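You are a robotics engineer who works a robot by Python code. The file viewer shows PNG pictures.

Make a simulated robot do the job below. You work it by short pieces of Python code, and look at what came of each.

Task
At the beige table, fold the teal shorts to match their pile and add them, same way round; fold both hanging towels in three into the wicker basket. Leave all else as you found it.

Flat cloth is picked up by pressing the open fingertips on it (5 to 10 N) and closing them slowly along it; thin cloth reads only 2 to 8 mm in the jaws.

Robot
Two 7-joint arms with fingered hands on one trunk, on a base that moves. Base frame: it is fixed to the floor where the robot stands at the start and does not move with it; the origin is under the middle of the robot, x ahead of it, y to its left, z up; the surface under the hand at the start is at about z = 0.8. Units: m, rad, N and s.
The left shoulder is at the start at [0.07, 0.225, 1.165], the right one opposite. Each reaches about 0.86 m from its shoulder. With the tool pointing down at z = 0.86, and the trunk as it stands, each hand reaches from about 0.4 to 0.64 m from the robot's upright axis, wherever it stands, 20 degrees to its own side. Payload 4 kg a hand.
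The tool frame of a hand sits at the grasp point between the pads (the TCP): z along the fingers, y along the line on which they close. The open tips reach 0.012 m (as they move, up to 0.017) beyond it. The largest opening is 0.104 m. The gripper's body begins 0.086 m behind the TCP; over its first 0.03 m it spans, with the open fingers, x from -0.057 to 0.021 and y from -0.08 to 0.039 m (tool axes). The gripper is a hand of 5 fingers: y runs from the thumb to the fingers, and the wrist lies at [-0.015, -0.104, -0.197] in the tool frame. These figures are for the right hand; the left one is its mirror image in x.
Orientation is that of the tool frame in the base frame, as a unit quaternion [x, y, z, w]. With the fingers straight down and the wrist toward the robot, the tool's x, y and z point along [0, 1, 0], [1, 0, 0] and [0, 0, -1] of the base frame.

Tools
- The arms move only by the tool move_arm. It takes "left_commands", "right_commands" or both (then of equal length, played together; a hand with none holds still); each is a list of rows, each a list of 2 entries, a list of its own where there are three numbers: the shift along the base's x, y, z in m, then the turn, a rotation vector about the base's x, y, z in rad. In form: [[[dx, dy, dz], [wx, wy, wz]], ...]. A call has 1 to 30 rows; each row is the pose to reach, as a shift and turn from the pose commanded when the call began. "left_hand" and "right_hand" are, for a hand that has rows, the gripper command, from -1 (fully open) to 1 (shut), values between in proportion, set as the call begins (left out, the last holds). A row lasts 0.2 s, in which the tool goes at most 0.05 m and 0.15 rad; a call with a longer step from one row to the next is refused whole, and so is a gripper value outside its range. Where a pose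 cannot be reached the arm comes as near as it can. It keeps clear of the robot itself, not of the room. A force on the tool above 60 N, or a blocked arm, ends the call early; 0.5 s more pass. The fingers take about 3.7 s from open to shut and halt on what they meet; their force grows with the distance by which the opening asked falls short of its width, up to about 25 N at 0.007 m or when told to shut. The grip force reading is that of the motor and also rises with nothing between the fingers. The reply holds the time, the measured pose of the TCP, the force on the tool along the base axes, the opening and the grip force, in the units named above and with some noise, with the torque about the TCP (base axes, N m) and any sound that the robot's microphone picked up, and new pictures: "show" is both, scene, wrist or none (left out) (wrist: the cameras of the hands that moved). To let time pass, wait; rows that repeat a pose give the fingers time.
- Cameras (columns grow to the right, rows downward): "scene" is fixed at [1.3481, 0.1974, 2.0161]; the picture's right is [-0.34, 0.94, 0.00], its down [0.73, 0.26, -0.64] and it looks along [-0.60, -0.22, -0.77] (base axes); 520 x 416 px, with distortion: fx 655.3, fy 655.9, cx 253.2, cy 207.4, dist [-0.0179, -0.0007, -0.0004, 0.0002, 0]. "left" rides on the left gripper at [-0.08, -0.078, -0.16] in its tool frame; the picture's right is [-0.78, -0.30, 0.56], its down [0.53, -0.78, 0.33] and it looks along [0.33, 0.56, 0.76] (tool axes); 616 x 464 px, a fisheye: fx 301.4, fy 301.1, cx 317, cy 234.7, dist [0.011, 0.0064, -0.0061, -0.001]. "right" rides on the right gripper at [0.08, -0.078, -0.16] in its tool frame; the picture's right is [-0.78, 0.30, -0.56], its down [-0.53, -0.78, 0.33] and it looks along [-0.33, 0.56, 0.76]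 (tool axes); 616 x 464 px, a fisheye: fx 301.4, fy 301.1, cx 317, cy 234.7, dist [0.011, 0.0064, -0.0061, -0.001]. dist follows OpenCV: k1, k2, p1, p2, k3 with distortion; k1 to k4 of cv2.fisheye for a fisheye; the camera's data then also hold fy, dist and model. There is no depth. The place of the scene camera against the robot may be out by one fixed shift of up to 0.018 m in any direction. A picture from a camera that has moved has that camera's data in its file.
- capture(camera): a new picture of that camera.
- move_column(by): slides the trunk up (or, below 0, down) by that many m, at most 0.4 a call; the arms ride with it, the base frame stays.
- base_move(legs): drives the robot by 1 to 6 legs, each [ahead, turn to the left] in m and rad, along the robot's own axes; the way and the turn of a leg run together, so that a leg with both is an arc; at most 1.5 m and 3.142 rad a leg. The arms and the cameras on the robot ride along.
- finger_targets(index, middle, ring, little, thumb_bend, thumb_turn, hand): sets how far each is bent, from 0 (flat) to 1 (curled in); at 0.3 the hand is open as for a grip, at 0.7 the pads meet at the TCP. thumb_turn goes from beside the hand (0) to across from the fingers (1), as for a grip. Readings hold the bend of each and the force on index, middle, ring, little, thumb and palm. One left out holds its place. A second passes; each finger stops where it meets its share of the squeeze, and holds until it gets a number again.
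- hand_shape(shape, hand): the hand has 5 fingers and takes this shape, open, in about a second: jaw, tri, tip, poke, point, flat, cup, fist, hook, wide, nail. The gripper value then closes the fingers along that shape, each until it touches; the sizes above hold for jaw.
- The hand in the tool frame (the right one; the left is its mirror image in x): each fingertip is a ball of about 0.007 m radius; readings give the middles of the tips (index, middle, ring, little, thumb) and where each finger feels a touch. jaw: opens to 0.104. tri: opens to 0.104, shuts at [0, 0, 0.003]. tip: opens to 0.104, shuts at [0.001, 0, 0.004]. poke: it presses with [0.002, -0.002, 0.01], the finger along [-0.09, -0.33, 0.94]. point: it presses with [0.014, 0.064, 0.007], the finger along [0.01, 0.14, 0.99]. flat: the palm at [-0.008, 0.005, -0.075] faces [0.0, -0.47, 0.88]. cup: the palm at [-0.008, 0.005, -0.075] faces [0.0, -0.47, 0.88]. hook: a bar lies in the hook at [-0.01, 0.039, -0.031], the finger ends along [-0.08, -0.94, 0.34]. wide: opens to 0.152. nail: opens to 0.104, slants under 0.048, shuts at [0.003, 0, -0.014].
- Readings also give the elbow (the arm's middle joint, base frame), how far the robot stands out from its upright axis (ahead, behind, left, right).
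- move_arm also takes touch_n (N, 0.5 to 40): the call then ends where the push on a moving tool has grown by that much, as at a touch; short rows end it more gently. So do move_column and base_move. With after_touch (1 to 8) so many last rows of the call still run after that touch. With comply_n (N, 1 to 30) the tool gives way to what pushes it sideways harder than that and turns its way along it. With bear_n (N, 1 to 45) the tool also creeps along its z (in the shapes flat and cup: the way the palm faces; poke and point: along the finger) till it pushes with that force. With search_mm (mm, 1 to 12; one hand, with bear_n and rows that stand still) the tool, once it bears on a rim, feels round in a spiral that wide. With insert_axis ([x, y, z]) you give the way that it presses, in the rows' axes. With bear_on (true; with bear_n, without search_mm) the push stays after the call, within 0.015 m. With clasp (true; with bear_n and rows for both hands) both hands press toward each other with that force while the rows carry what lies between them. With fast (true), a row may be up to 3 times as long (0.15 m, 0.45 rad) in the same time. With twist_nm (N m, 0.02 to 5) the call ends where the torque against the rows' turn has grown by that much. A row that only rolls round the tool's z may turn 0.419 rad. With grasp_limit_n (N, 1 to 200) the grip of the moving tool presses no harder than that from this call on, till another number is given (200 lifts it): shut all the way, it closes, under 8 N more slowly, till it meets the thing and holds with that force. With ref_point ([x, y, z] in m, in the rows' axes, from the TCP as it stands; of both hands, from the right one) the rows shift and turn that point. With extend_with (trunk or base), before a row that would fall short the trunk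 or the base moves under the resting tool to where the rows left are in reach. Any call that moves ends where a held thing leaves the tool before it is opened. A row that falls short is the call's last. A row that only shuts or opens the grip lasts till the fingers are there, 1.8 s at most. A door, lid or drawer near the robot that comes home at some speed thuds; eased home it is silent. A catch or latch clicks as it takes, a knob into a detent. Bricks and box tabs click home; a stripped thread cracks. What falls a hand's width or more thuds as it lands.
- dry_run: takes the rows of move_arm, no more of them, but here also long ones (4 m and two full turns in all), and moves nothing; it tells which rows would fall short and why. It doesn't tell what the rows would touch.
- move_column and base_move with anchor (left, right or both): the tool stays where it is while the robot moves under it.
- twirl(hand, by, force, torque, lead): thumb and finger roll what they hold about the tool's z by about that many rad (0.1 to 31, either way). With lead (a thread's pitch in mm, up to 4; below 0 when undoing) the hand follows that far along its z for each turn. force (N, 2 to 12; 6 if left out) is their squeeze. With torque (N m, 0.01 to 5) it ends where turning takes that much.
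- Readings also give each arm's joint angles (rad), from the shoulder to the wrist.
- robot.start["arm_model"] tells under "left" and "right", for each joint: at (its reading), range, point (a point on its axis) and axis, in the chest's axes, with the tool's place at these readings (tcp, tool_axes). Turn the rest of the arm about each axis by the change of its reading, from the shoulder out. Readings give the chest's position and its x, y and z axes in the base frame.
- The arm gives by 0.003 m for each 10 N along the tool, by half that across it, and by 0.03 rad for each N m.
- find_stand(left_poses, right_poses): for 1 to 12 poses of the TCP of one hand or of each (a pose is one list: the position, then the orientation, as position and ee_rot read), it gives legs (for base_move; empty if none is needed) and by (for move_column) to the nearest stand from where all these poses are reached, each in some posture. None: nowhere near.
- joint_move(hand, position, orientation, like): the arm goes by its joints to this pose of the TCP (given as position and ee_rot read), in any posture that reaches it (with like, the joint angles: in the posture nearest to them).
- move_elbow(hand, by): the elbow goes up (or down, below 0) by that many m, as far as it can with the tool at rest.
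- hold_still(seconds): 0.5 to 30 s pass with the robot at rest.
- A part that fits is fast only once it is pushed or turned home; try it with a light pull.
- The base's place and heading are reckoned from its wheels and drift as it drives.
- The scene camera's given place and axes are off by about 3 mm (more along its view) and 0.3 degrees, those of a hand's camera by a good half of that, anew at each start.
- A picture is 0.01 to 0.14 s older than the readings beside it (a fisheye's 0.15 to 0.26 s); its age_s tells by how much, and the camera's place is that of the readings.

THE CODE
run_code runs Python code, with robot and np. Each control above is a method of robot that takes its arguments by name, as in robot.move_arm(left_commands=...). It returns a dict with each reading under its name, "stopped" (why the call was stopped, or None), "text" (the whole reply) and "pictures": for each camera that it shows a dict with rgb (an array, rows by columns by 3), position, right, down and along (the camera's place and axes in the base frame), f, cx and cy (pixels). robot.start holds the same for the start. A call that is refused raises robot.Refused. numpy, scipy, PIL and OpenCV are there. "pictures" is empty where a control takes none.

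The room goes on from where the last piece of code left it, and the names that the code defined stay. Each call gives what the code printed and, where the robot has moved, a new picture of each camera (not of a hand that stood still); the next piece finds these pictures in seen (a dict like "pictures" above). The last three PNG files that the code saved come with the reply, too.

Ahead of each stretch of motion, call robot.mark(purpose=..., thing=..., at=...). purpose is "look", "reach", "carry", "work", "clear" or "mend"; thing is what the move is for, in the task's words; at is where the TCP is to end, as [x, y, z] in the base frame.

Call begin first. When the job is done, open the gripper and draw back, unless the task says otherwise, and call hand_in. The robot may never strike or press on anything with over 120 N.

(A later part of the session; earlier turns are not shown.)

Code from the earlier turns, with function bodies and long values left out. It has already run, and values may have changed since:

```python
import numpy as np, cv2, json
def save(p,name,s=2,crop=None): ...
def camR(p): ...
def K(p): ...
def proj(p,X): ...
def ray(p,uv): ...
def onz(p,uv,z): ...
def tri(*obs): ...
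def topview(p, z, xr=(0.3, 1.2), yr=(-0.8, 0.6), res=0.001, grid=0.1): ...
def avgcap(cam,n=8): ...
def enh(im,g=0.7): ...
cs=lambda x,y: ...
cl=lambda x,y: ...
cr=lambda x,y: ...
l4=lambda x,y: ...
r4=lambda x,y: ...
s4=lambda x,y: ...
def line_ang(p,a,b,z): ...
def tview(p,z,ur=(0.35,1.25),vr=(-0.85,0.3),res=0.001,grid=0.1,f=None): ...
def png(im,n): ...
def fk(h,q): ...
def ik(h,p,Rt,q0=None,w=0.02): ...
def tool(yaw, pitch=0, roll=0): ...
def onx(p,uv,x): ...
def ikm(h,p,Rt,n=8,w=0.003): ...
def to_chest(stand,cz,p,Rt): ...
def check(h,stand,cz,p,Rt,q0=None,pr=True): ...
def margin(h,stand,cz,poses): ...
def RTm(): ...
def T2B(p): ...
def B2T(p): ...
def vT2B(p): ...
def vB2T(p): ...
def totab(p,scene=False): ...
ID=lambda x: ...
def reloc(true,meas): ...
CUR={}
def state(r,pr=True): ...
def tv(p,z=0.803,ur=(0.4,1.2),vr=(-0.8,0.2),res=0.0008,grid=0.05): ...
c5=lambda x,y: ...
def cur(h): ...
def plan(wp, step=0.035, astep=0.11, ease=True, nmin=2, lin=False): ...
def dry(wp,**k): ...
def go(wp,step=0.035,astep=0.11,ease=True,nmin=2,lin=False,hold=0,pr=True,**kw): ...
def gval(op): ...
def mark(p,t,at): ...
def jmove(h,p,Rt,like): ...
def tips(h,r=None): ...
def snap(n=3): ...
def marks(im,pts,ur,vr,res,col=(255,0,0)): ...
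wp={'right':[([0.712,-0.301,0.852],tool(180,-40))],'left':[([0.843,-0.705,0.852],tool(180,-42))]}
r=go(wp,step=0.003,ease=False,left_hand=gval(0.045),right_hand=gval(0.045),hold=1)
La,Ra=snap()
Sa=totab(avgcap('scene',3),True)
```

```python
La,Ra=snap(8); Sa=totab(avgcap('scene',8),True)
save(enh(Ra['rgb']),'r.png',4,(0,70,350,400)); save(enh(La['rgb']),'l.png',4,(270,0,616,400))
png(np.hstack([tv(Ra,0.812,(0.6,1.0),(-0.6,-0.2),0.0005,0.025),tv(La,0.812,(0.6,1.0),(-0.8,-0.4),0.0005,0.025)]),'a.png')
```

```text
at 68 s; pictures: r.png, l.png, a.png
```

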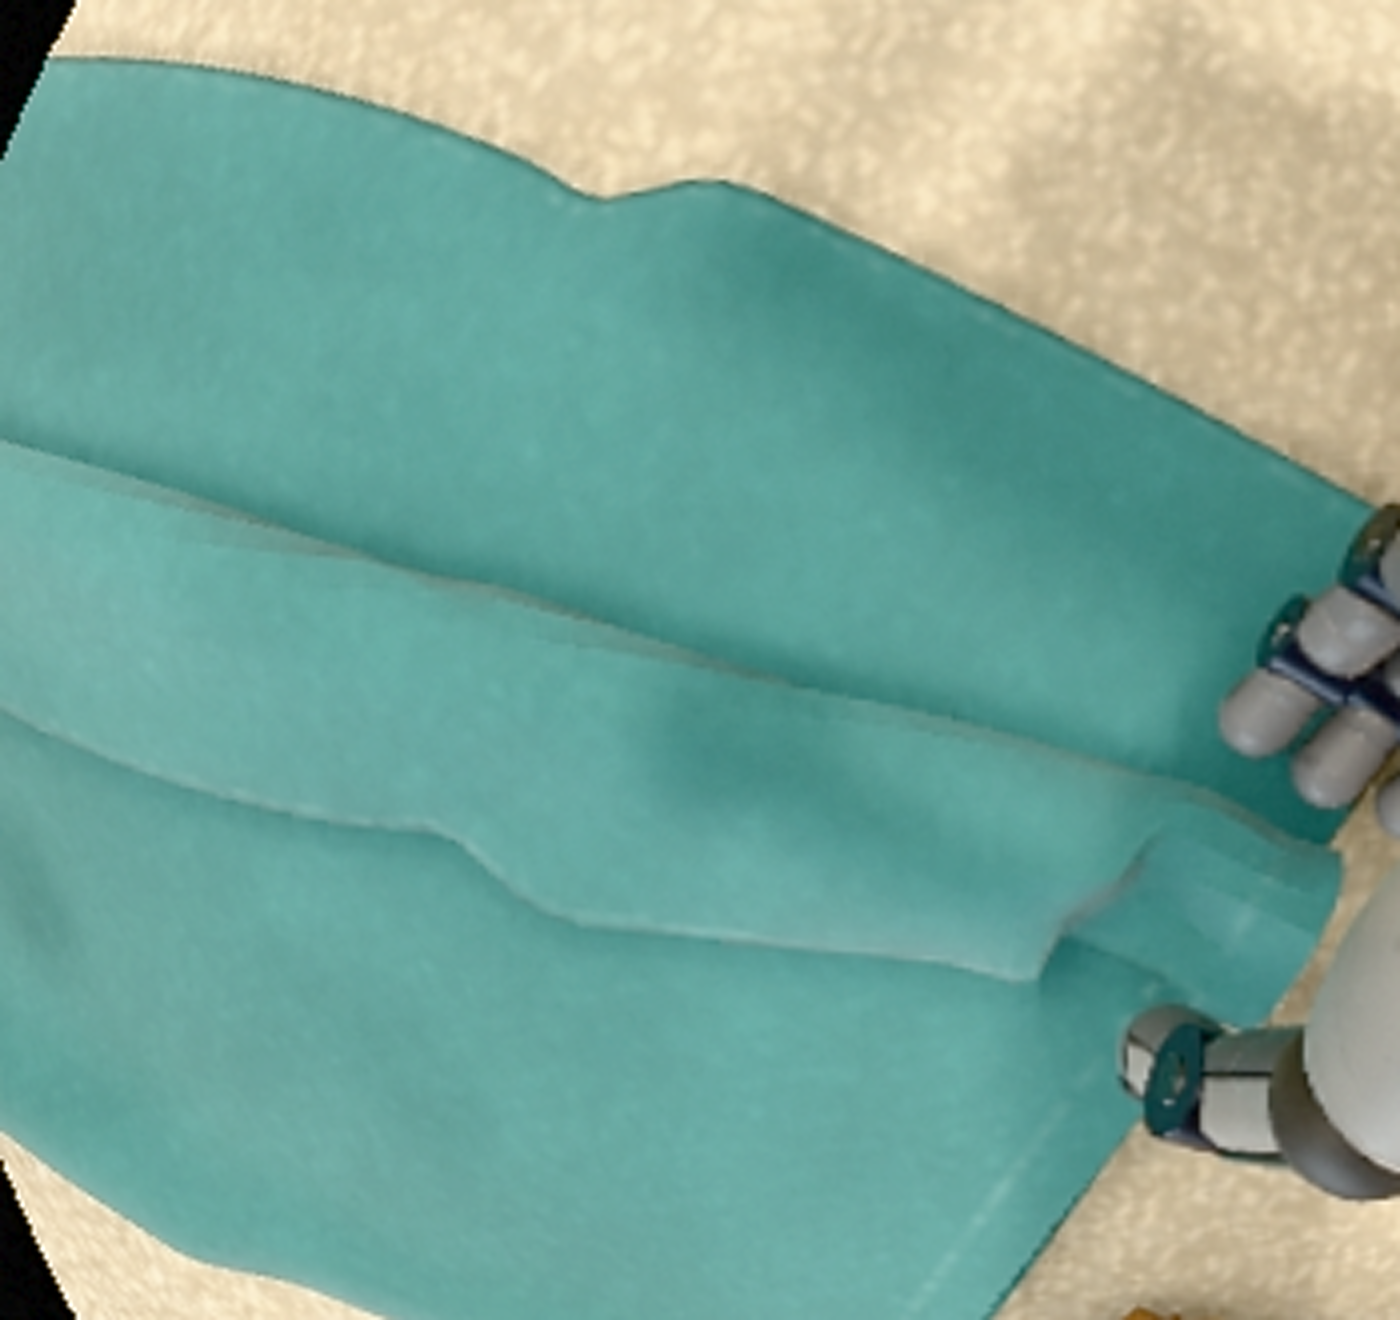

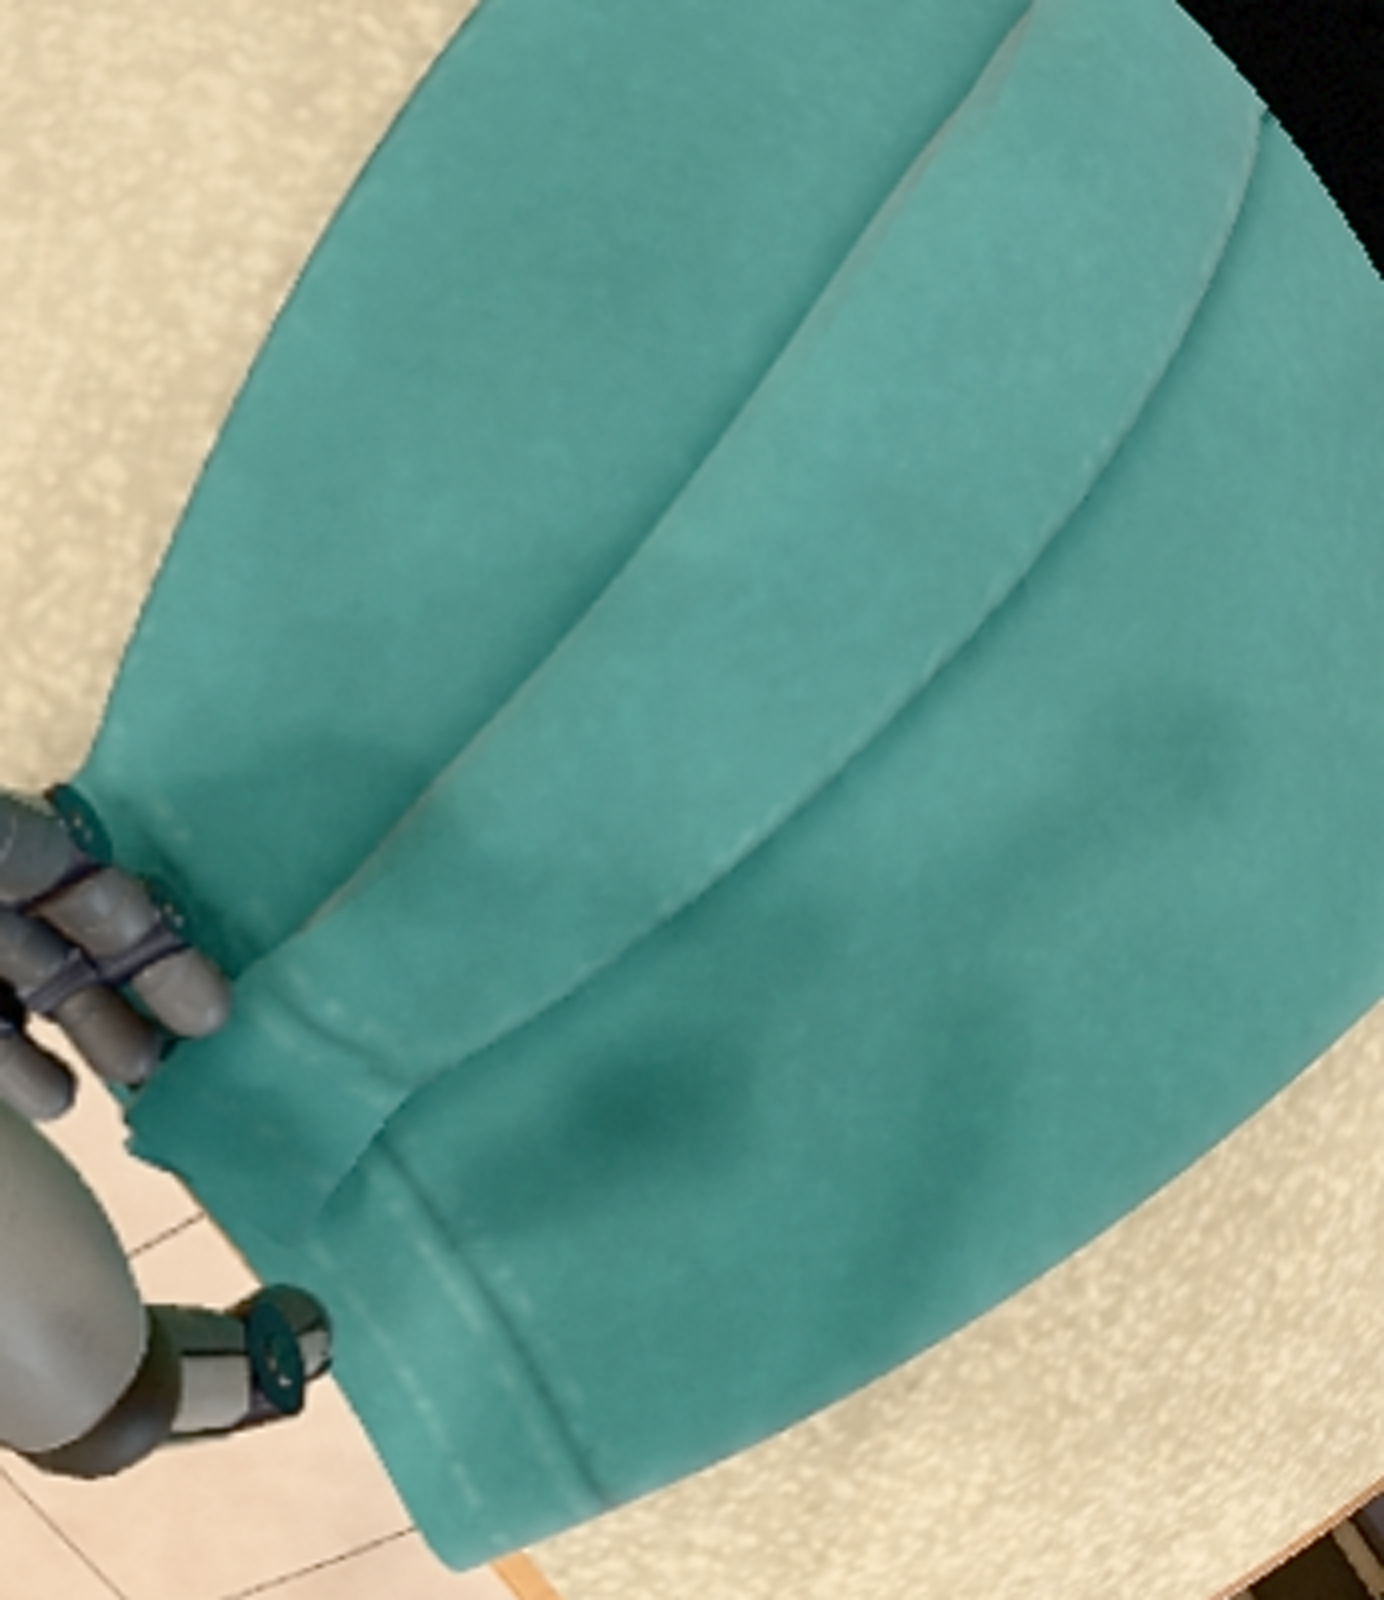

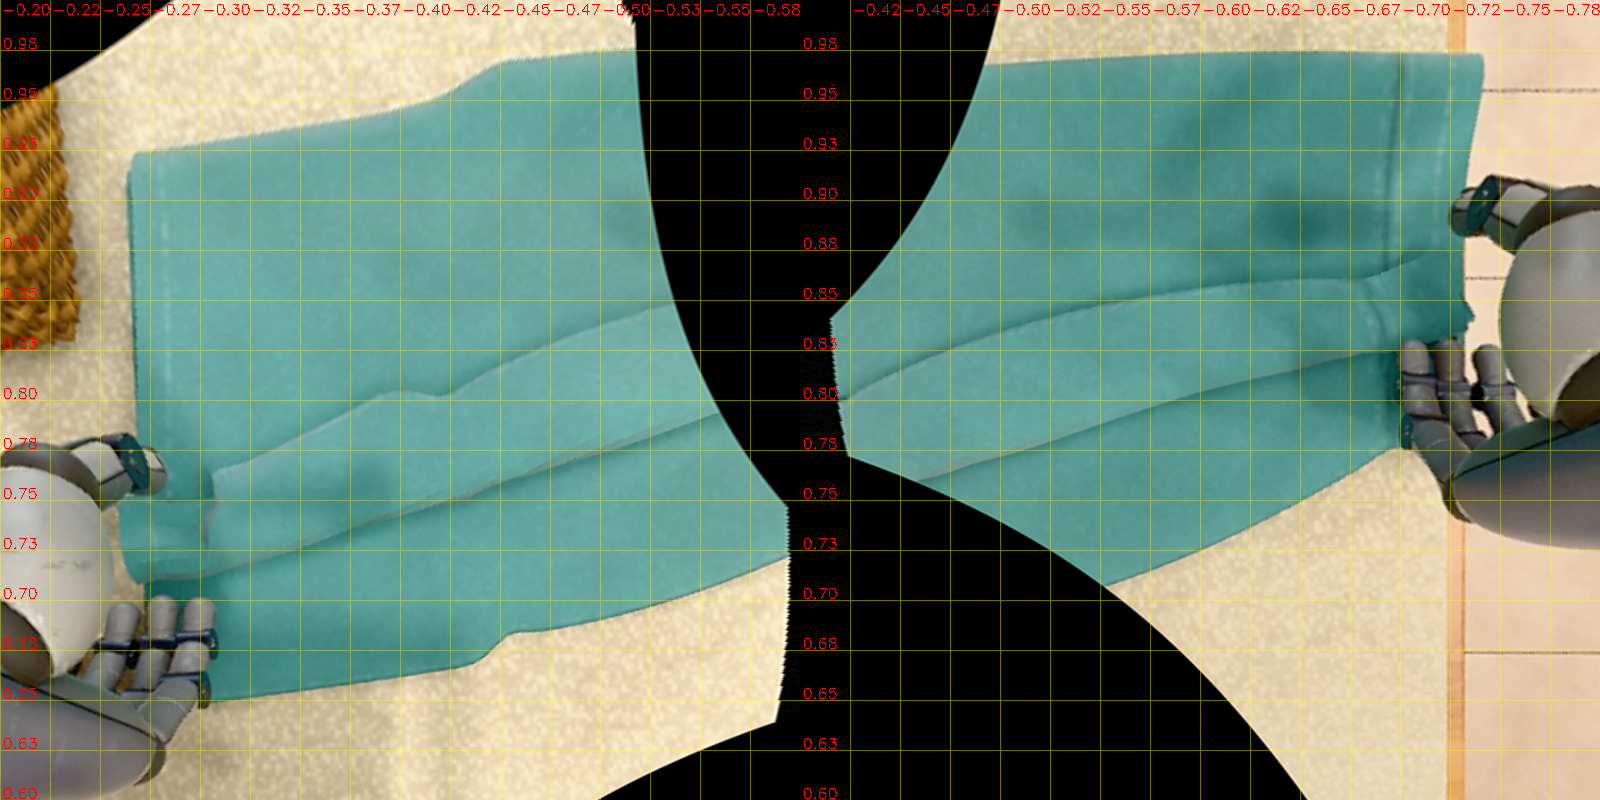

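```python
rr=lambda x,y:((x+.5)/4-.5,70+(y+.5)/4-.5)
ss=lambda x,y:((x+.5)/4.5-.5,240+(y+.5)/4.5-.5)
print('lower notch',tri((Ra,rr(603,200)),(Sa,ss(628,321))))
print('cuff notch',tri((Ra,rr(440,832)),(Sa,ss(658,538))))
print('cuff kink',tri((Ra,rr(1032,980)),(Sa,ss(917,470))))
print(Ra['position'],La['position'])
print(tips('left'),tips('right'))
```

```text
lower notch (array([ 0.683, -0.456,  0.803]), array([0.001, 0.001]))
cuff notch (array([ 0.799, -0.419,  0.817]), array([0.003, 0.003]))
cuff kink (array([ 0.758, -0.307,  0.821]), array([0.002, 0.002]))
[ 0.668 -0.38   1.026] [ 0.791 -0.624  1.022]
[[ 0.823 -0.698  0.829]
 [ 0.823 -0.715  0.829]
 [ 0.82  -0.732  0.832]
 [ 0.81  -0.747  0.84 ]
 [ 0.868 -0.703  0.87 ]] [[ 0.691 -0.307  0.83 ]
 [ 0.692 -0.29   0.829]
 [ 0.689 -0.273  0.833]
 [ 0.68  -0.257  0.84 ]
 [ 0.737 -0.3    0.87 ]]
at 68 s; pictures: none, as the robot has not moved
```

```python
mark('mend','teal shorts',[0.76,-0.37,0.82])
wp={'right':[([0.735,-0.305,0.895],tool(182,-33)),([0.912,-0.345,0.88],tool(192,-15))],
    'left':[([0.86,-0.70,0.895],tool(182,-35)),([0.985,-0.565,0.88],tool(192,-15))]}
dry(wp)
for h in wp: check(h,CUR['stand'],1.165,np.array(wp[h][-1][0])-[0,0,0.05],wp[h][-1][1],CUR['r'][h+'_joint angles'])
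```

```text
8 rows: every row is in reach
right [ 0.91 -0.34  0.83] err 0.000 0.00 q [ 0.73  0.93 -1.1   2.33  0.73 -1.53  1.06] marg 0.19 j4 elbow [ 0.22 -0.48  1.01]
left [ 0.98 -0.56  0.83] err 0.000 0.00 q [ 1.25  0.47 -1.77  2.36  0.79 -1.73  2.08] marg 0.15 j4 elbow [0.36 0.36 1.07]
at 68 s; pictures: scene
```

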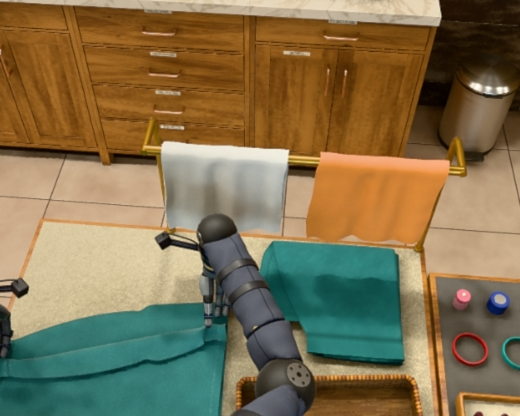

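```python
wp={'right':[([0.735,-0.305,0.895],tool(182,-33)),([0.905,-0.35,0.875],tool(192,-15))],
    'left':[([0.86,-0.70,0.895],tool(182,-35)),([0.98,-0.578,0.875],tool(192,-15))]}
r=go(wp,left_hand=-1,right_hand=-1)
r=robot.hand_shape(shape='flat',hand='right'); r=robot.hand_shape(shape='flat',hand='left'); state(r)
print(r['right_fingertips']); print(tips('left'),tips('right'))
La,Ra=snap(4); Sa=totab(avgcap('scene',4),True)
png(np.hstack([marks(tv(Ra,0.815,(0.6,1.0),(-0.7,-0.2),0.0006,0.025),tips('right'),(0.6,1.0),(-0.7,-0.2),0.0006),marks(tv(La,0.815,(0.6,1.0),(-0.8,-0.3),0.0006,0.025),tips('left'),(0.6,1.0),(-0.8,-0.3),0.0006)]),'a.png')
```

```text
base [  1.299  -0.498 182.299] chest z 1.168 stopped None t 70.2
  left [ 0.98  -0.578  0.875] F [-3.1  0.7  1.9] gap 0.104 gf 0.1 ff [0.0, 0.1, 0.1, 0.0, 0.1, 0.1] q [ 1.51  0.48 -1.84  2.42  0.98 -1.63  2.15] elb [ 0.95 -0.87  1.14]
  right [ 0.905 -0.35   0.875] F [-0.3 -0.8  0.1] gap 0.0969 gf 0.0 ff [0.0, 0.0, 0.0, 0.0, 0.0, 0.1] q [ 0.86  0.93 -1.08  2.35  0.86 -1.6   1.08] elb [ 1.04 -0.03  1.04]
base [  1.299  -0.498 182.299] chest z 1.168 stopped None t 72.1
  left [ 0.98  -0.578  0.875] F [-2.9  0.5  1.5] gap 0.0 gf 0.1 ff [0.0, 0.0, 0.1, 0.0, 0.0, 0.1] q [ 1.51  0.48 -1.84  2.42  0.99 -1.63  2.15] elb [ 0.95 -0.88  1.14]
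  right [ 0.905 -0.35   0.875] F [-0.6 -1.  -0.2] gap 0.0 gf 0.0 ff [0.1, 0.0, 0.1, 0.0, 0.0, 0.1] q [ 0.86  0.93 -1.08  2.35  0.86 -1.6   1.08] elb [ 1.04 -0.03  1.04]
[[0.0108, 0.092, -0.0189], [-0.0101, 0.1058, -0.0193], [-0.0327, 0.0982, -0.0246], [-0.0542, 0.0744, -0.0337], [0.0397, 0.0569, -0.0482]]
[[ 0.885 -0.587  0.871]
 [ 0.88  -0.61   0.863]
 [ 0.896 -0.628  0.869]
 [ 0.916 -0.646  0.887]
 [ 0.91  -0.542  0.905]] [[ 0.816 -0.38   0.87 ]
 [ 0.798 -0.362  0.867]
 [ 0.799 -0.339  0.874]
 [ 0.815 -0.313  0.889]
 [ 0.848 -0.402  0.907]]
at 72 s; pictures: scene, right, left, a.png
```

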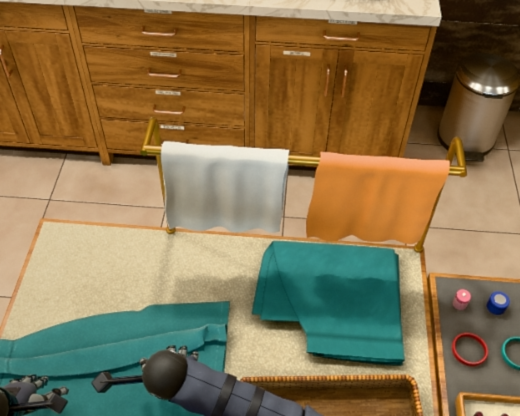

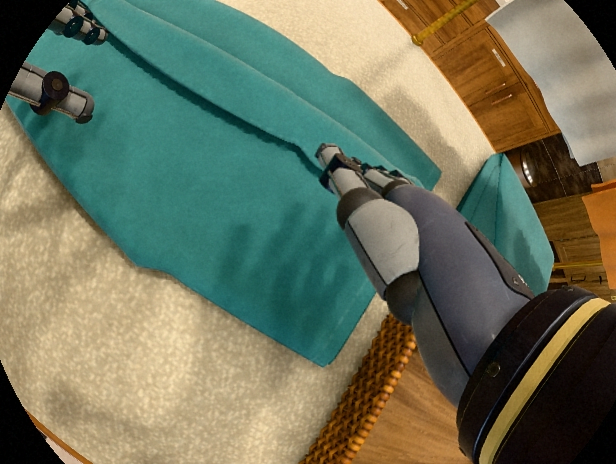

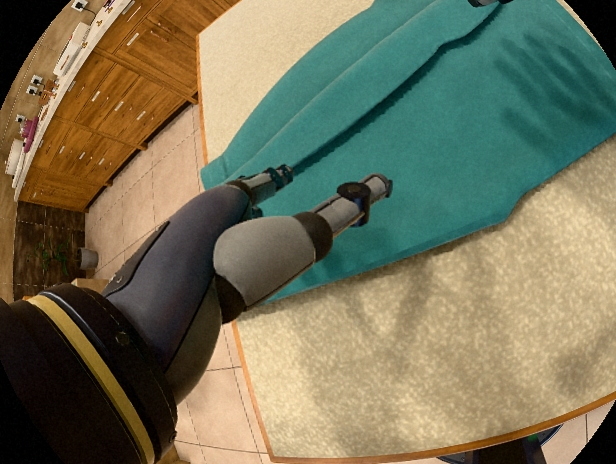

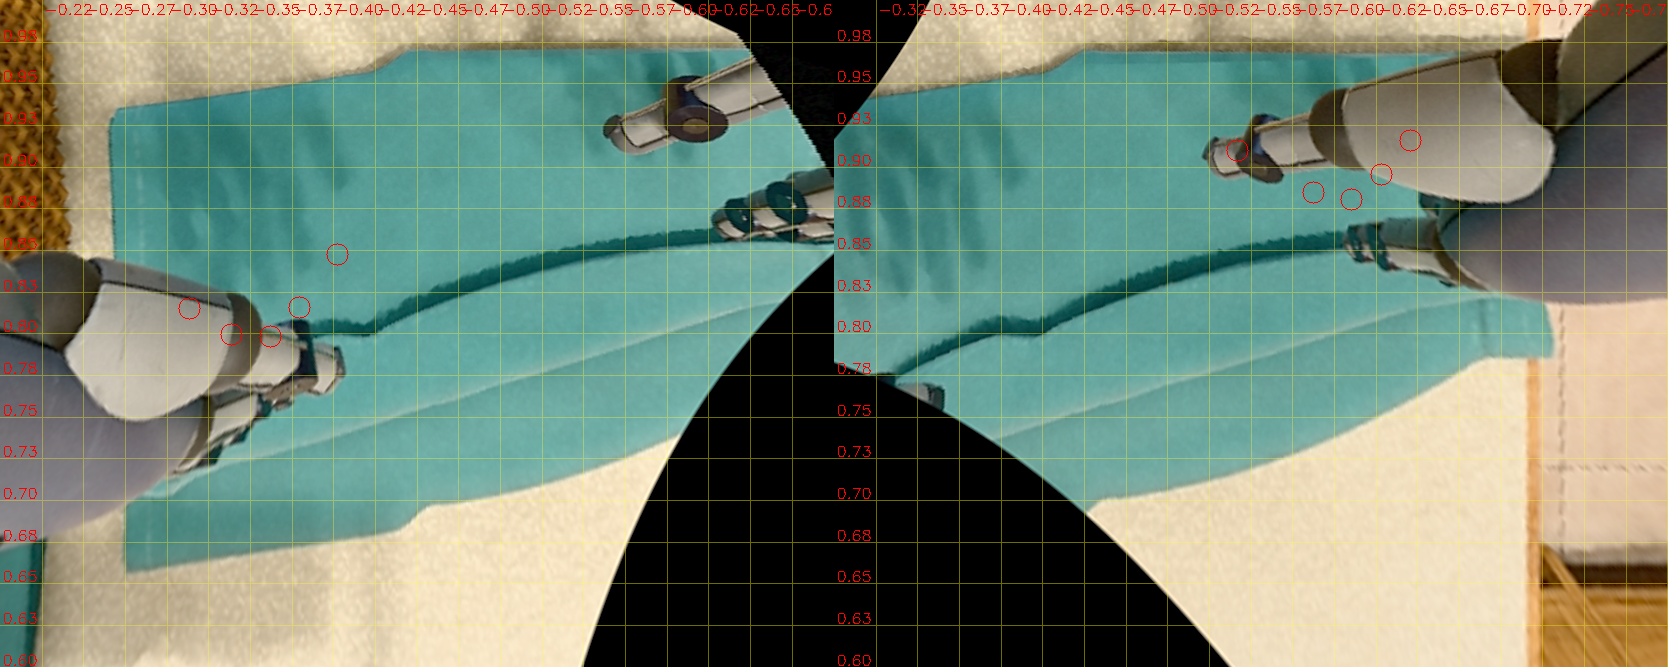

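```python
dirn=np.array([np.cos(np.radians(194)),np.sin(np.radians(194)),0])
W={}
for h,back in(('right',0.016),('left',0.0)):
    p,Rm=cur(h); dz=0.816-tips(h)[:,2].min()
    p1=p+[0,0,dz]-dirn*back
    W[h]=[(p1,Rm),(p1+dirn*0.075,Rm)]
dry(W,step=0.012,lin=True)
r=go(W,step=0.012,lin=True)
print(tips('left'),tips('right'))
La,Ra=snap(3); Sa=totab(avgcap('scene',3),True)
save(enh(Sa['rgb']),'s.png',4.5,(0,240,290,416))
```

```text
13 rows: every row is in reach
base [  1.299  -0.498 182.299] chest z 1.166 stopped None t 75.1
  left [ 0.907 -0.596  0.828] F [-1.   2.  -0.8] gap 0.0 gf 0.1 ff [0.1, 0.0, 0.0, 0.0, 0.0, 0.0] q [ 1.49  0.55 -1.92  2.18  0.9  -1.42  1.93] elb [ 0.96 -0.9   1.14]
  right [ 0.848 -0.364  0.824] F [ 1.  -0.1 -0.3] gap 0.0 gf 0.0 ff [0.1, 0.0, 0.0, 0.0, 0.1, 0.1] q [ 0.84  0.82 -1.14  2.09  0.77 -1.47  0.97] elb [ 1.03 -0.06  1.01]
[[ 0.811 -0.605  0.824]
 [ 0.805 -0.628  0.819]
 [ 0.817 -0.649  0.825]
 [ 0.842 -0.665  0.839]
 [ 0.832 -0.57   0.858]] [[ 0.758 -0.394  0.818]
 [ 0.741 -0.376  0.815]
 [ 0.742 -0.353  0.822]
 [ 0.758 -0.327  0.837]
 [ 0.791 -0.417  0.854]]
at 76 s; pictures: scene, right, left, s.png
```

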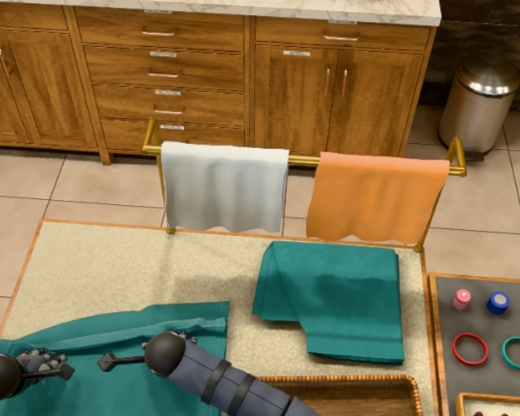

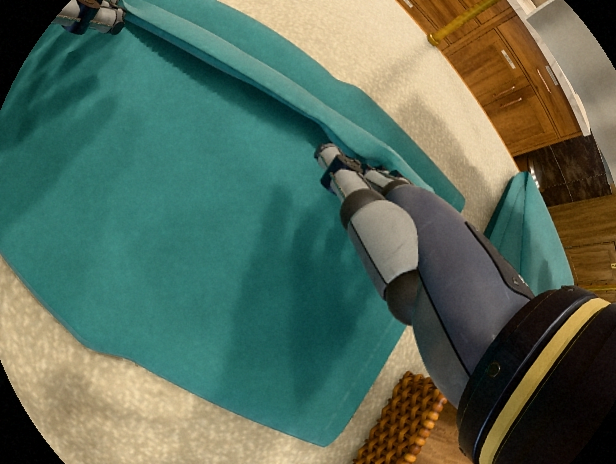

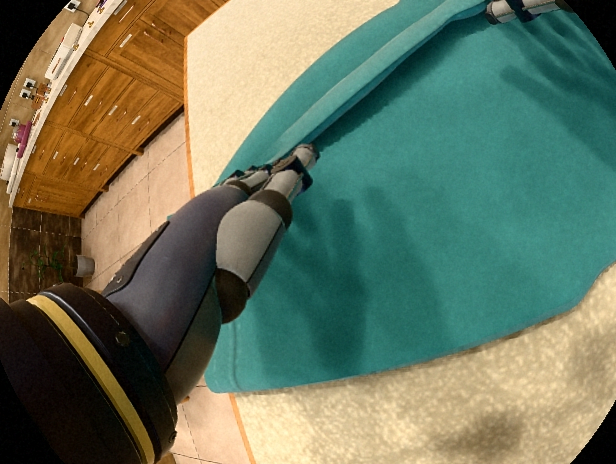

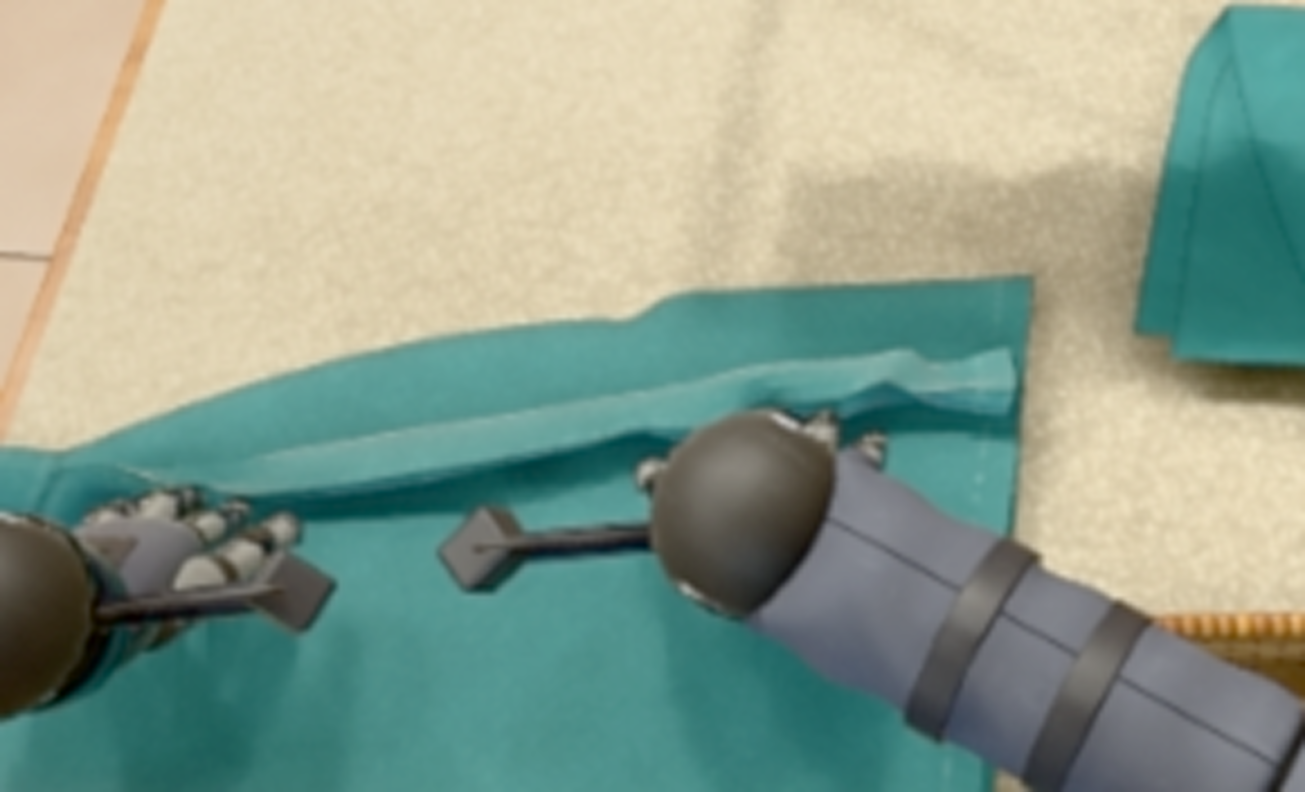

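```python
W={}
for h,d in(('right',0.085),('left',0.07)):
    p,Rm=cur(h)
    W[h]=[(p+dirn*d+[0,0,0.002 if h=='right' else -0.001],Rm),(p+dirn*(d+0.02)+[0,0,0.04],Rm)]
dry(W,step=0.013,lin=True)
r=go(W,step=0.013,lin=True)
La,Ra=snap(3); Sa=totab(avgcap('scene',3),True)
save(enh(Sa['rgb']),'s.png',4.5,(0,240,290,416))
png(np.hstack([tv(Ra,0.808,(0.55,1.05),(-0.8,-0.15)),tv(La,0.808,(0.55,1.05),(-0.8,-0.15))]),'a.png')
```

```text
12 rows: every row is in reach
base [  1.299  -0.498 182.299] chest z 1.165 stopped None t 78.4
  left [ 0.82  -0.618  0.867] F [-0.8  3.1 -2.3] gap 0.0 gf 0.1 ff [0.1, 0.0, 0.0, 0.0, 0.0, 0.0] q [ 1.59  0.59 -1.86  1.95  1.09 -1.32  1.64] elb [ 0.96 -0.91  1.17]
  right [ 0.746 -0.39   0.864] F [ 0.5 -0.2 -1. ] gap 0.0 gf 0.0 ff [0.1, 0.0, 0.0, 0.0, 0.0, 0.0] q [ 1.03  0.61 -1.1   1.73  0.88 -1.49  0.8 ] elb [ 0.97 -0.11  1.03]
at 78 s; pictures: scene, right, left, s.png, a.png
```

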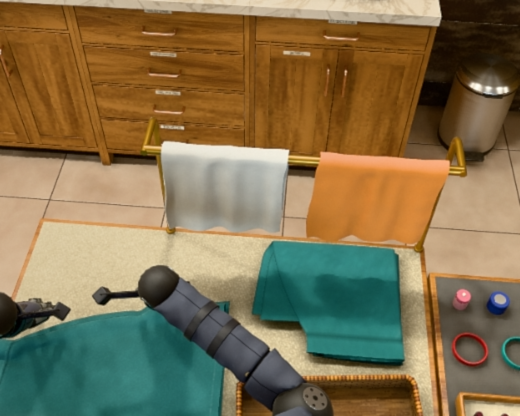

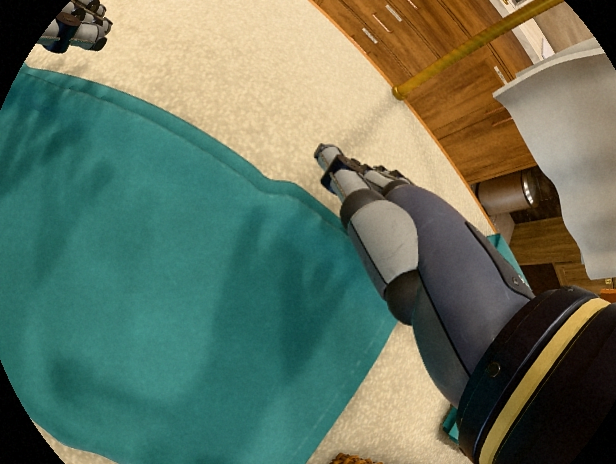

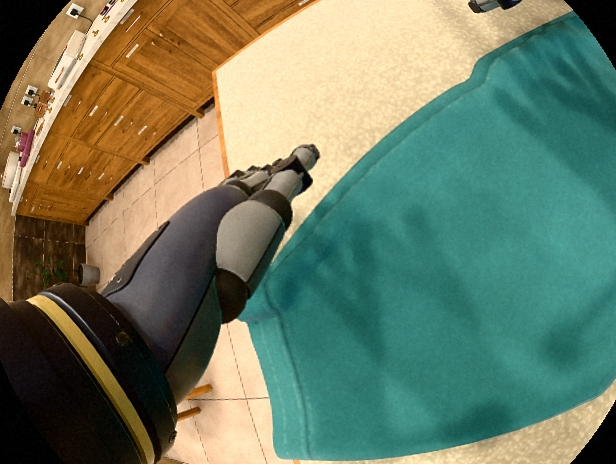

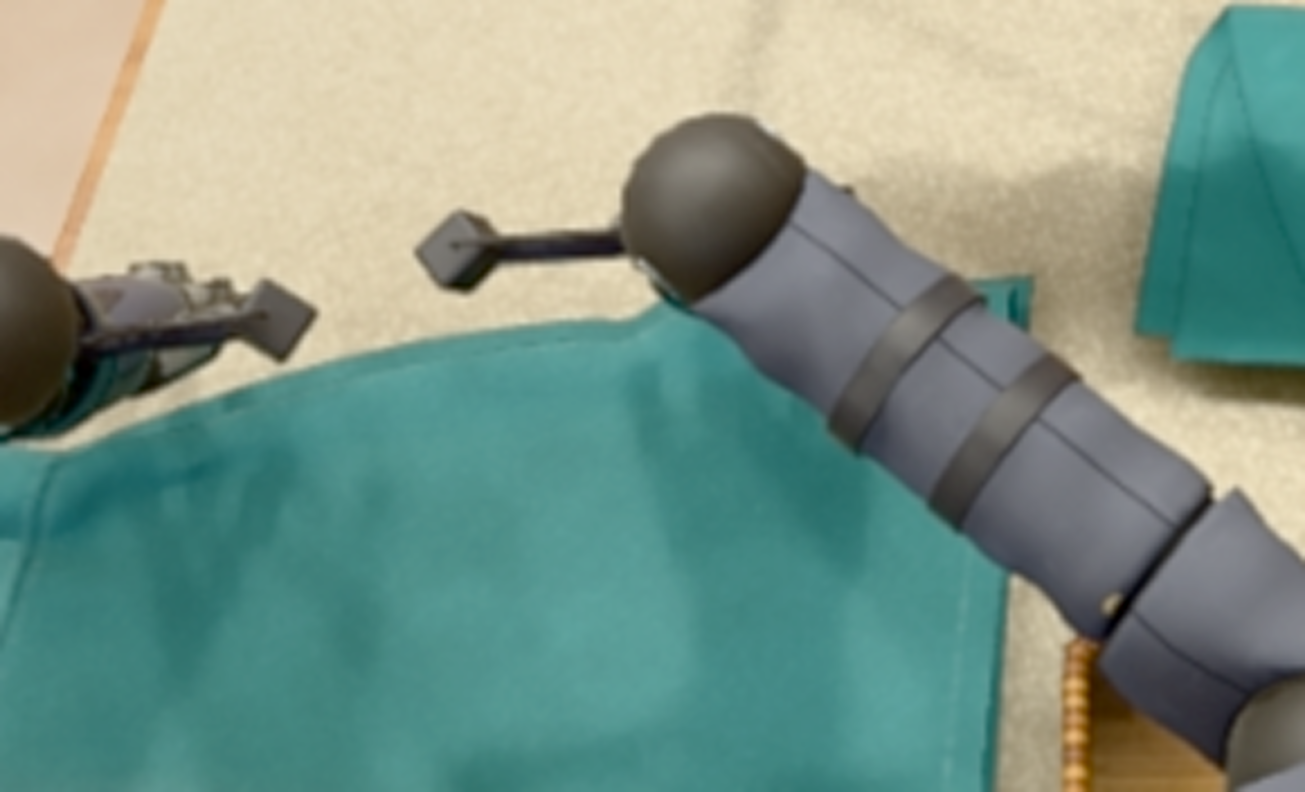

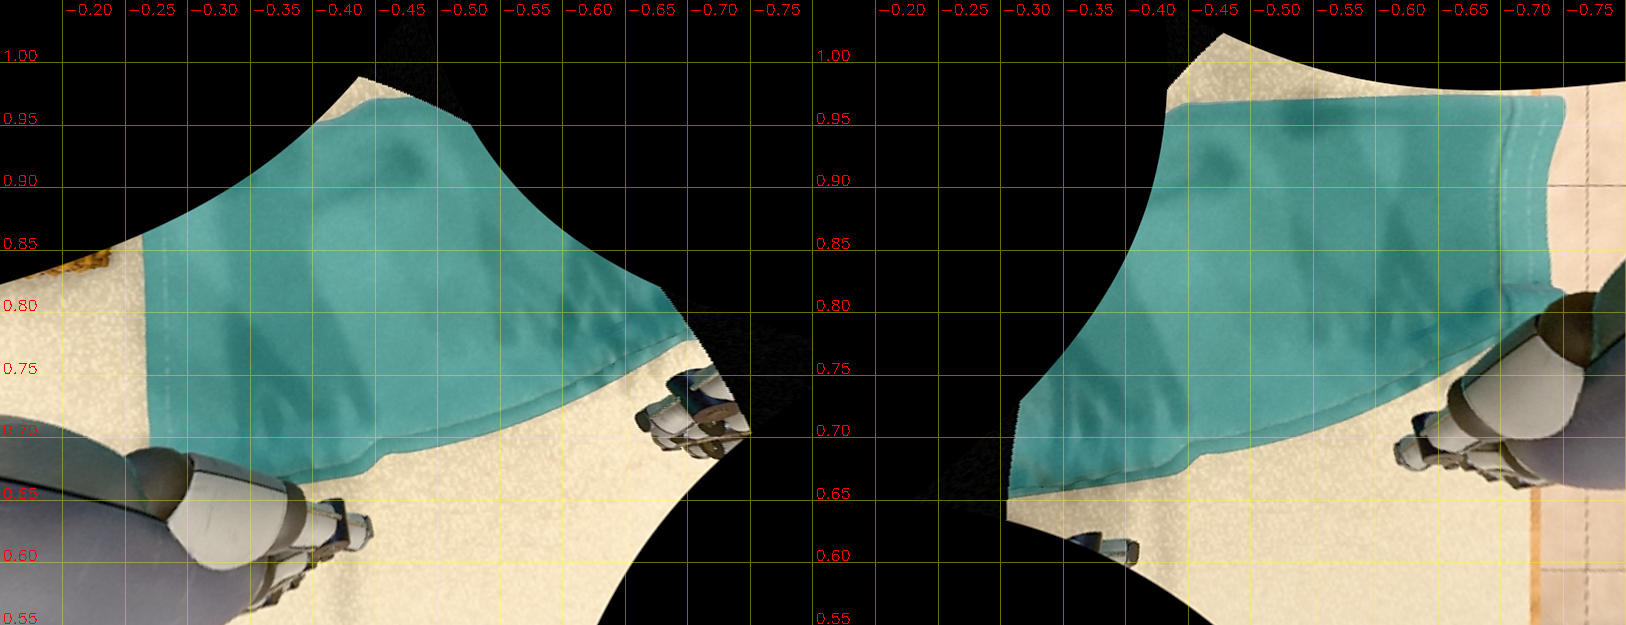

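```python
res=[]
for cz in (1.165,1.24):
 for st in ((1.263,-1.02,118),(1.22,-0.96,120),(1.22,-0.96,110),(1.2,-1.02,112),(1.15,-1.02,105),(1.25,-1.06,115),(1.25,-0.98,112)):
    mr=margin('right',st,cz,[([0.935,-0.474,0.815],tool(99,0))]); ml=margin('left',st,cz,[([0.735,-0.474,0.815],tool(83,0))])
    mr2=margin('right',st,cz,[([0.935,-0.474,1.14],tool(99,20))]); ml2=margin('left',st,cz,[([0.735,-0.474,1.14],tool(83,20))])
    print(cz,st,np.round([mr,ml,mr2,ml2],2))
```

```text
1.165 (1.263, -1.02, 118) [0.4  0.76 0.1  0.8 ]
1.165 (1.22, -0.96, 120) [0.3  0.98 0.05 0.79]
1.165 (1.22, -0.96, 110) [0.34 1.07 0.05 0.8 ]
1.165 (1.2, -1.02, 112) [0.45 1.02 0.08 0.81]
1.165 (1.15, -1.02, 105) [0.45 1.06 0.1  0.8 ]
1.165 (1.25, -1.06, 115) [0.35 0.6  0.23 0.83]
1.165 (1.25, -0.98, 112) [0.29 1.07 0.05 0.78]
1.24 (1.263, -1.02, 118) [0.35 0.49 0.15 0.94]
1.24 (1.22, -0.96, 120) [0.47 0.91 0.05 0.92]
1.24 (1.22, -0.96, 110) [0.31 1.21 0.05 0.77]
1.24 (1.2, -1.02, 112) [0.42 0.95 0.12 0.96]
1.24 (1.15, -1.02, 105) [0.42 1.16 0.15 0.73]
1.24 (1.25, -1.06, 115) [0.29 0.11 0.27 0.96]
1.24 (1.25, -0.98, 112) [0.26 1.03 0.09 0.95]
at 78 s; pictures: none, as the robot has not moved
```

```python
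mark('reach','teal shorts',[0.935,-0.474,0.815])
W={'right':[([0.77,-0.44,1.04],tool(172,0))],'left':[([0.75,-0.72,1.04],tool(160,0))]}
dry(W); r=go(W,pr=False)
robot.hand_shape(shape='jaw',hand='right'); r=robot.hand_shape(shape='jaw',hand='left'); state(r)
Sa=totab(avgcap('scene',3),True); La,Ra=snap(3)
png(np.hstack([tv(Ra,0.808,(0.55,1.05),(-0.8,-0.15)),tv(La,0.808,(0.55,1.05),(-0.8,-0.15))]),'a.png')
r=robot.base_move(legs=[[-0.04,np.radians(81-182.3)]]); state(r)
```

```text
7 rows: every row is in reach
base [  1.299  -0.498 182.299] chest z 1.166 stopped None t 82.3
  left [ 0.75 -0.72  1.04] F [-2.3 -0.8 -2.2] gap 0.1 gf 0.1 ff [0.1, 0.1, 0.0, 0.0, 0.1, 0.1] q [ 1.87  0.96 -1.72  1.9   1.4  -1.06  0.62] elb [ 1.06 -1.    1.22]
  right [ 0.77  -0.44   1.041] F [-0.5  1.1 -0.4] gap 0.0993 gf 0.1 ff [0.0, 0.1, 0.1, 0.0, 0.0, 0.0] q [ 1.44  0.5  -1.19  1.97  0.91 -1.87  1.41] elb [ 0.92 -0.15  1.14]
base [ 1.324 -0.529 78.411] chest z 1.166 stopped None t 87.1
  left [1.246 0.06  1.04 ] F [2.  1.4 0.7] gap 0.0989 gf 0.1 ff [0.1, 0.0, 0.0, 0.1, 0.0, 0.0] q [ 1.87  0.96 -1.72  1.9   1.4  -1.06  0.62] elb [ 0.9  -0.17  1.22]
  right [ 1.513 -0.027  1.04 ] F [0.1 0.2 0.2] gap 0.0993 gf 0.1 ff [0.1, 0.0, 0.0, 0.0, 0.0, 0.1] q [ 1.44  0.5  -1.19  1.97  0.91 -1.87  1.41] elb [ 1.76 -0.24  1.14]
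at 87 s; pictures: scene, right, left, a.png
```

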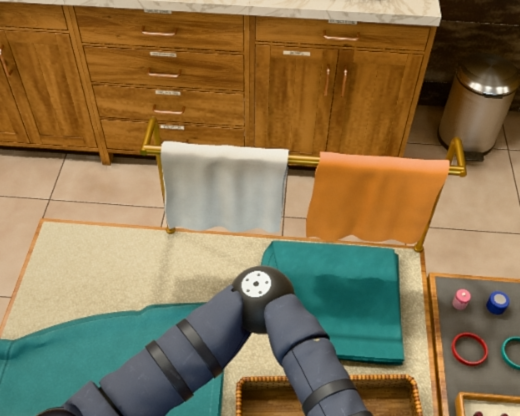

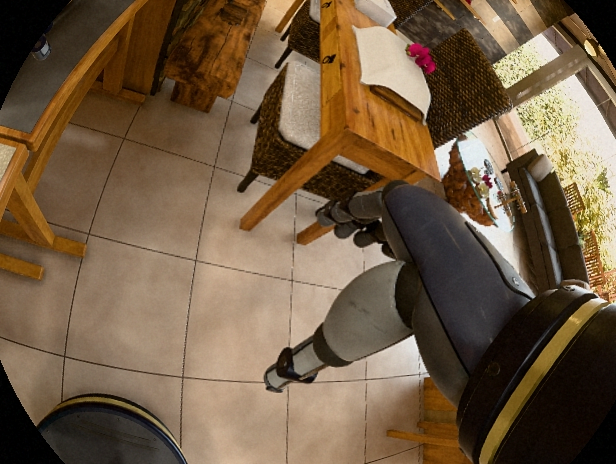

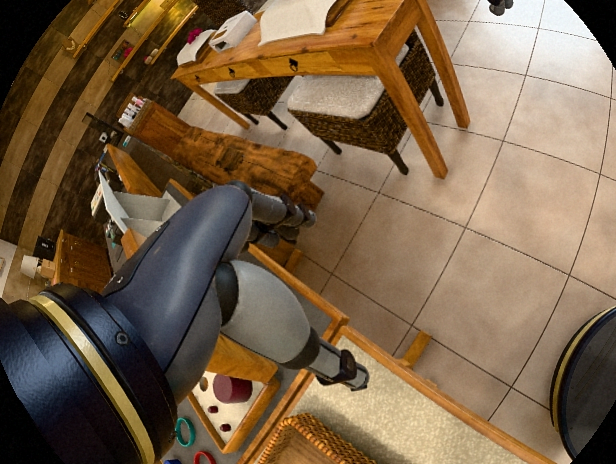

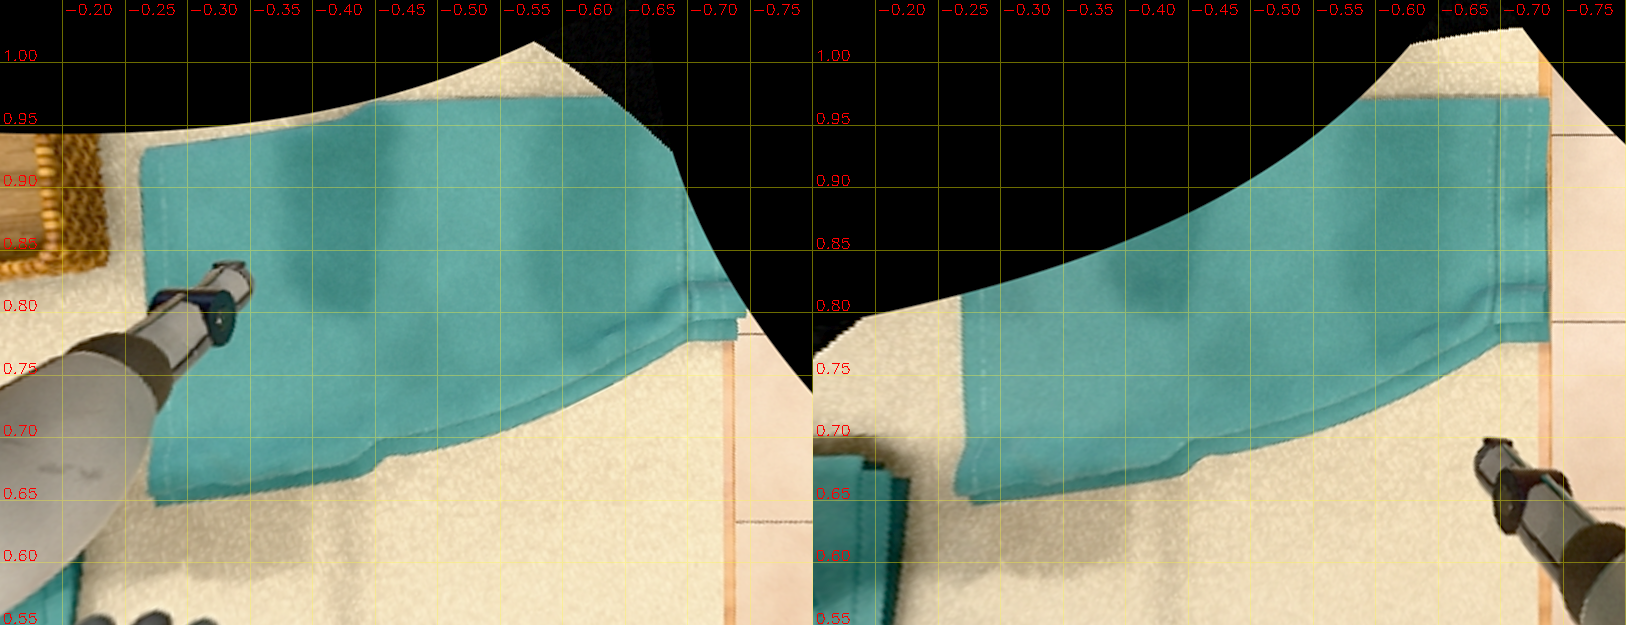

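```python
La,Ra=snap(2)
png(tv(La,0.803,(0.8,1.4),(-0.4,0.6),0.001,0.05),'a.png')
png(np.hstack([tv(La,0.0,(0.7,2.2),(-0.6,1.0),0.0025,0.2),tv(Ra,0.0,(0.7,2.2),(-0.6,1.0),0.0025,0.2)]),'b.png')
```

```text
at 87 s; pictures: a.png, b.png
```

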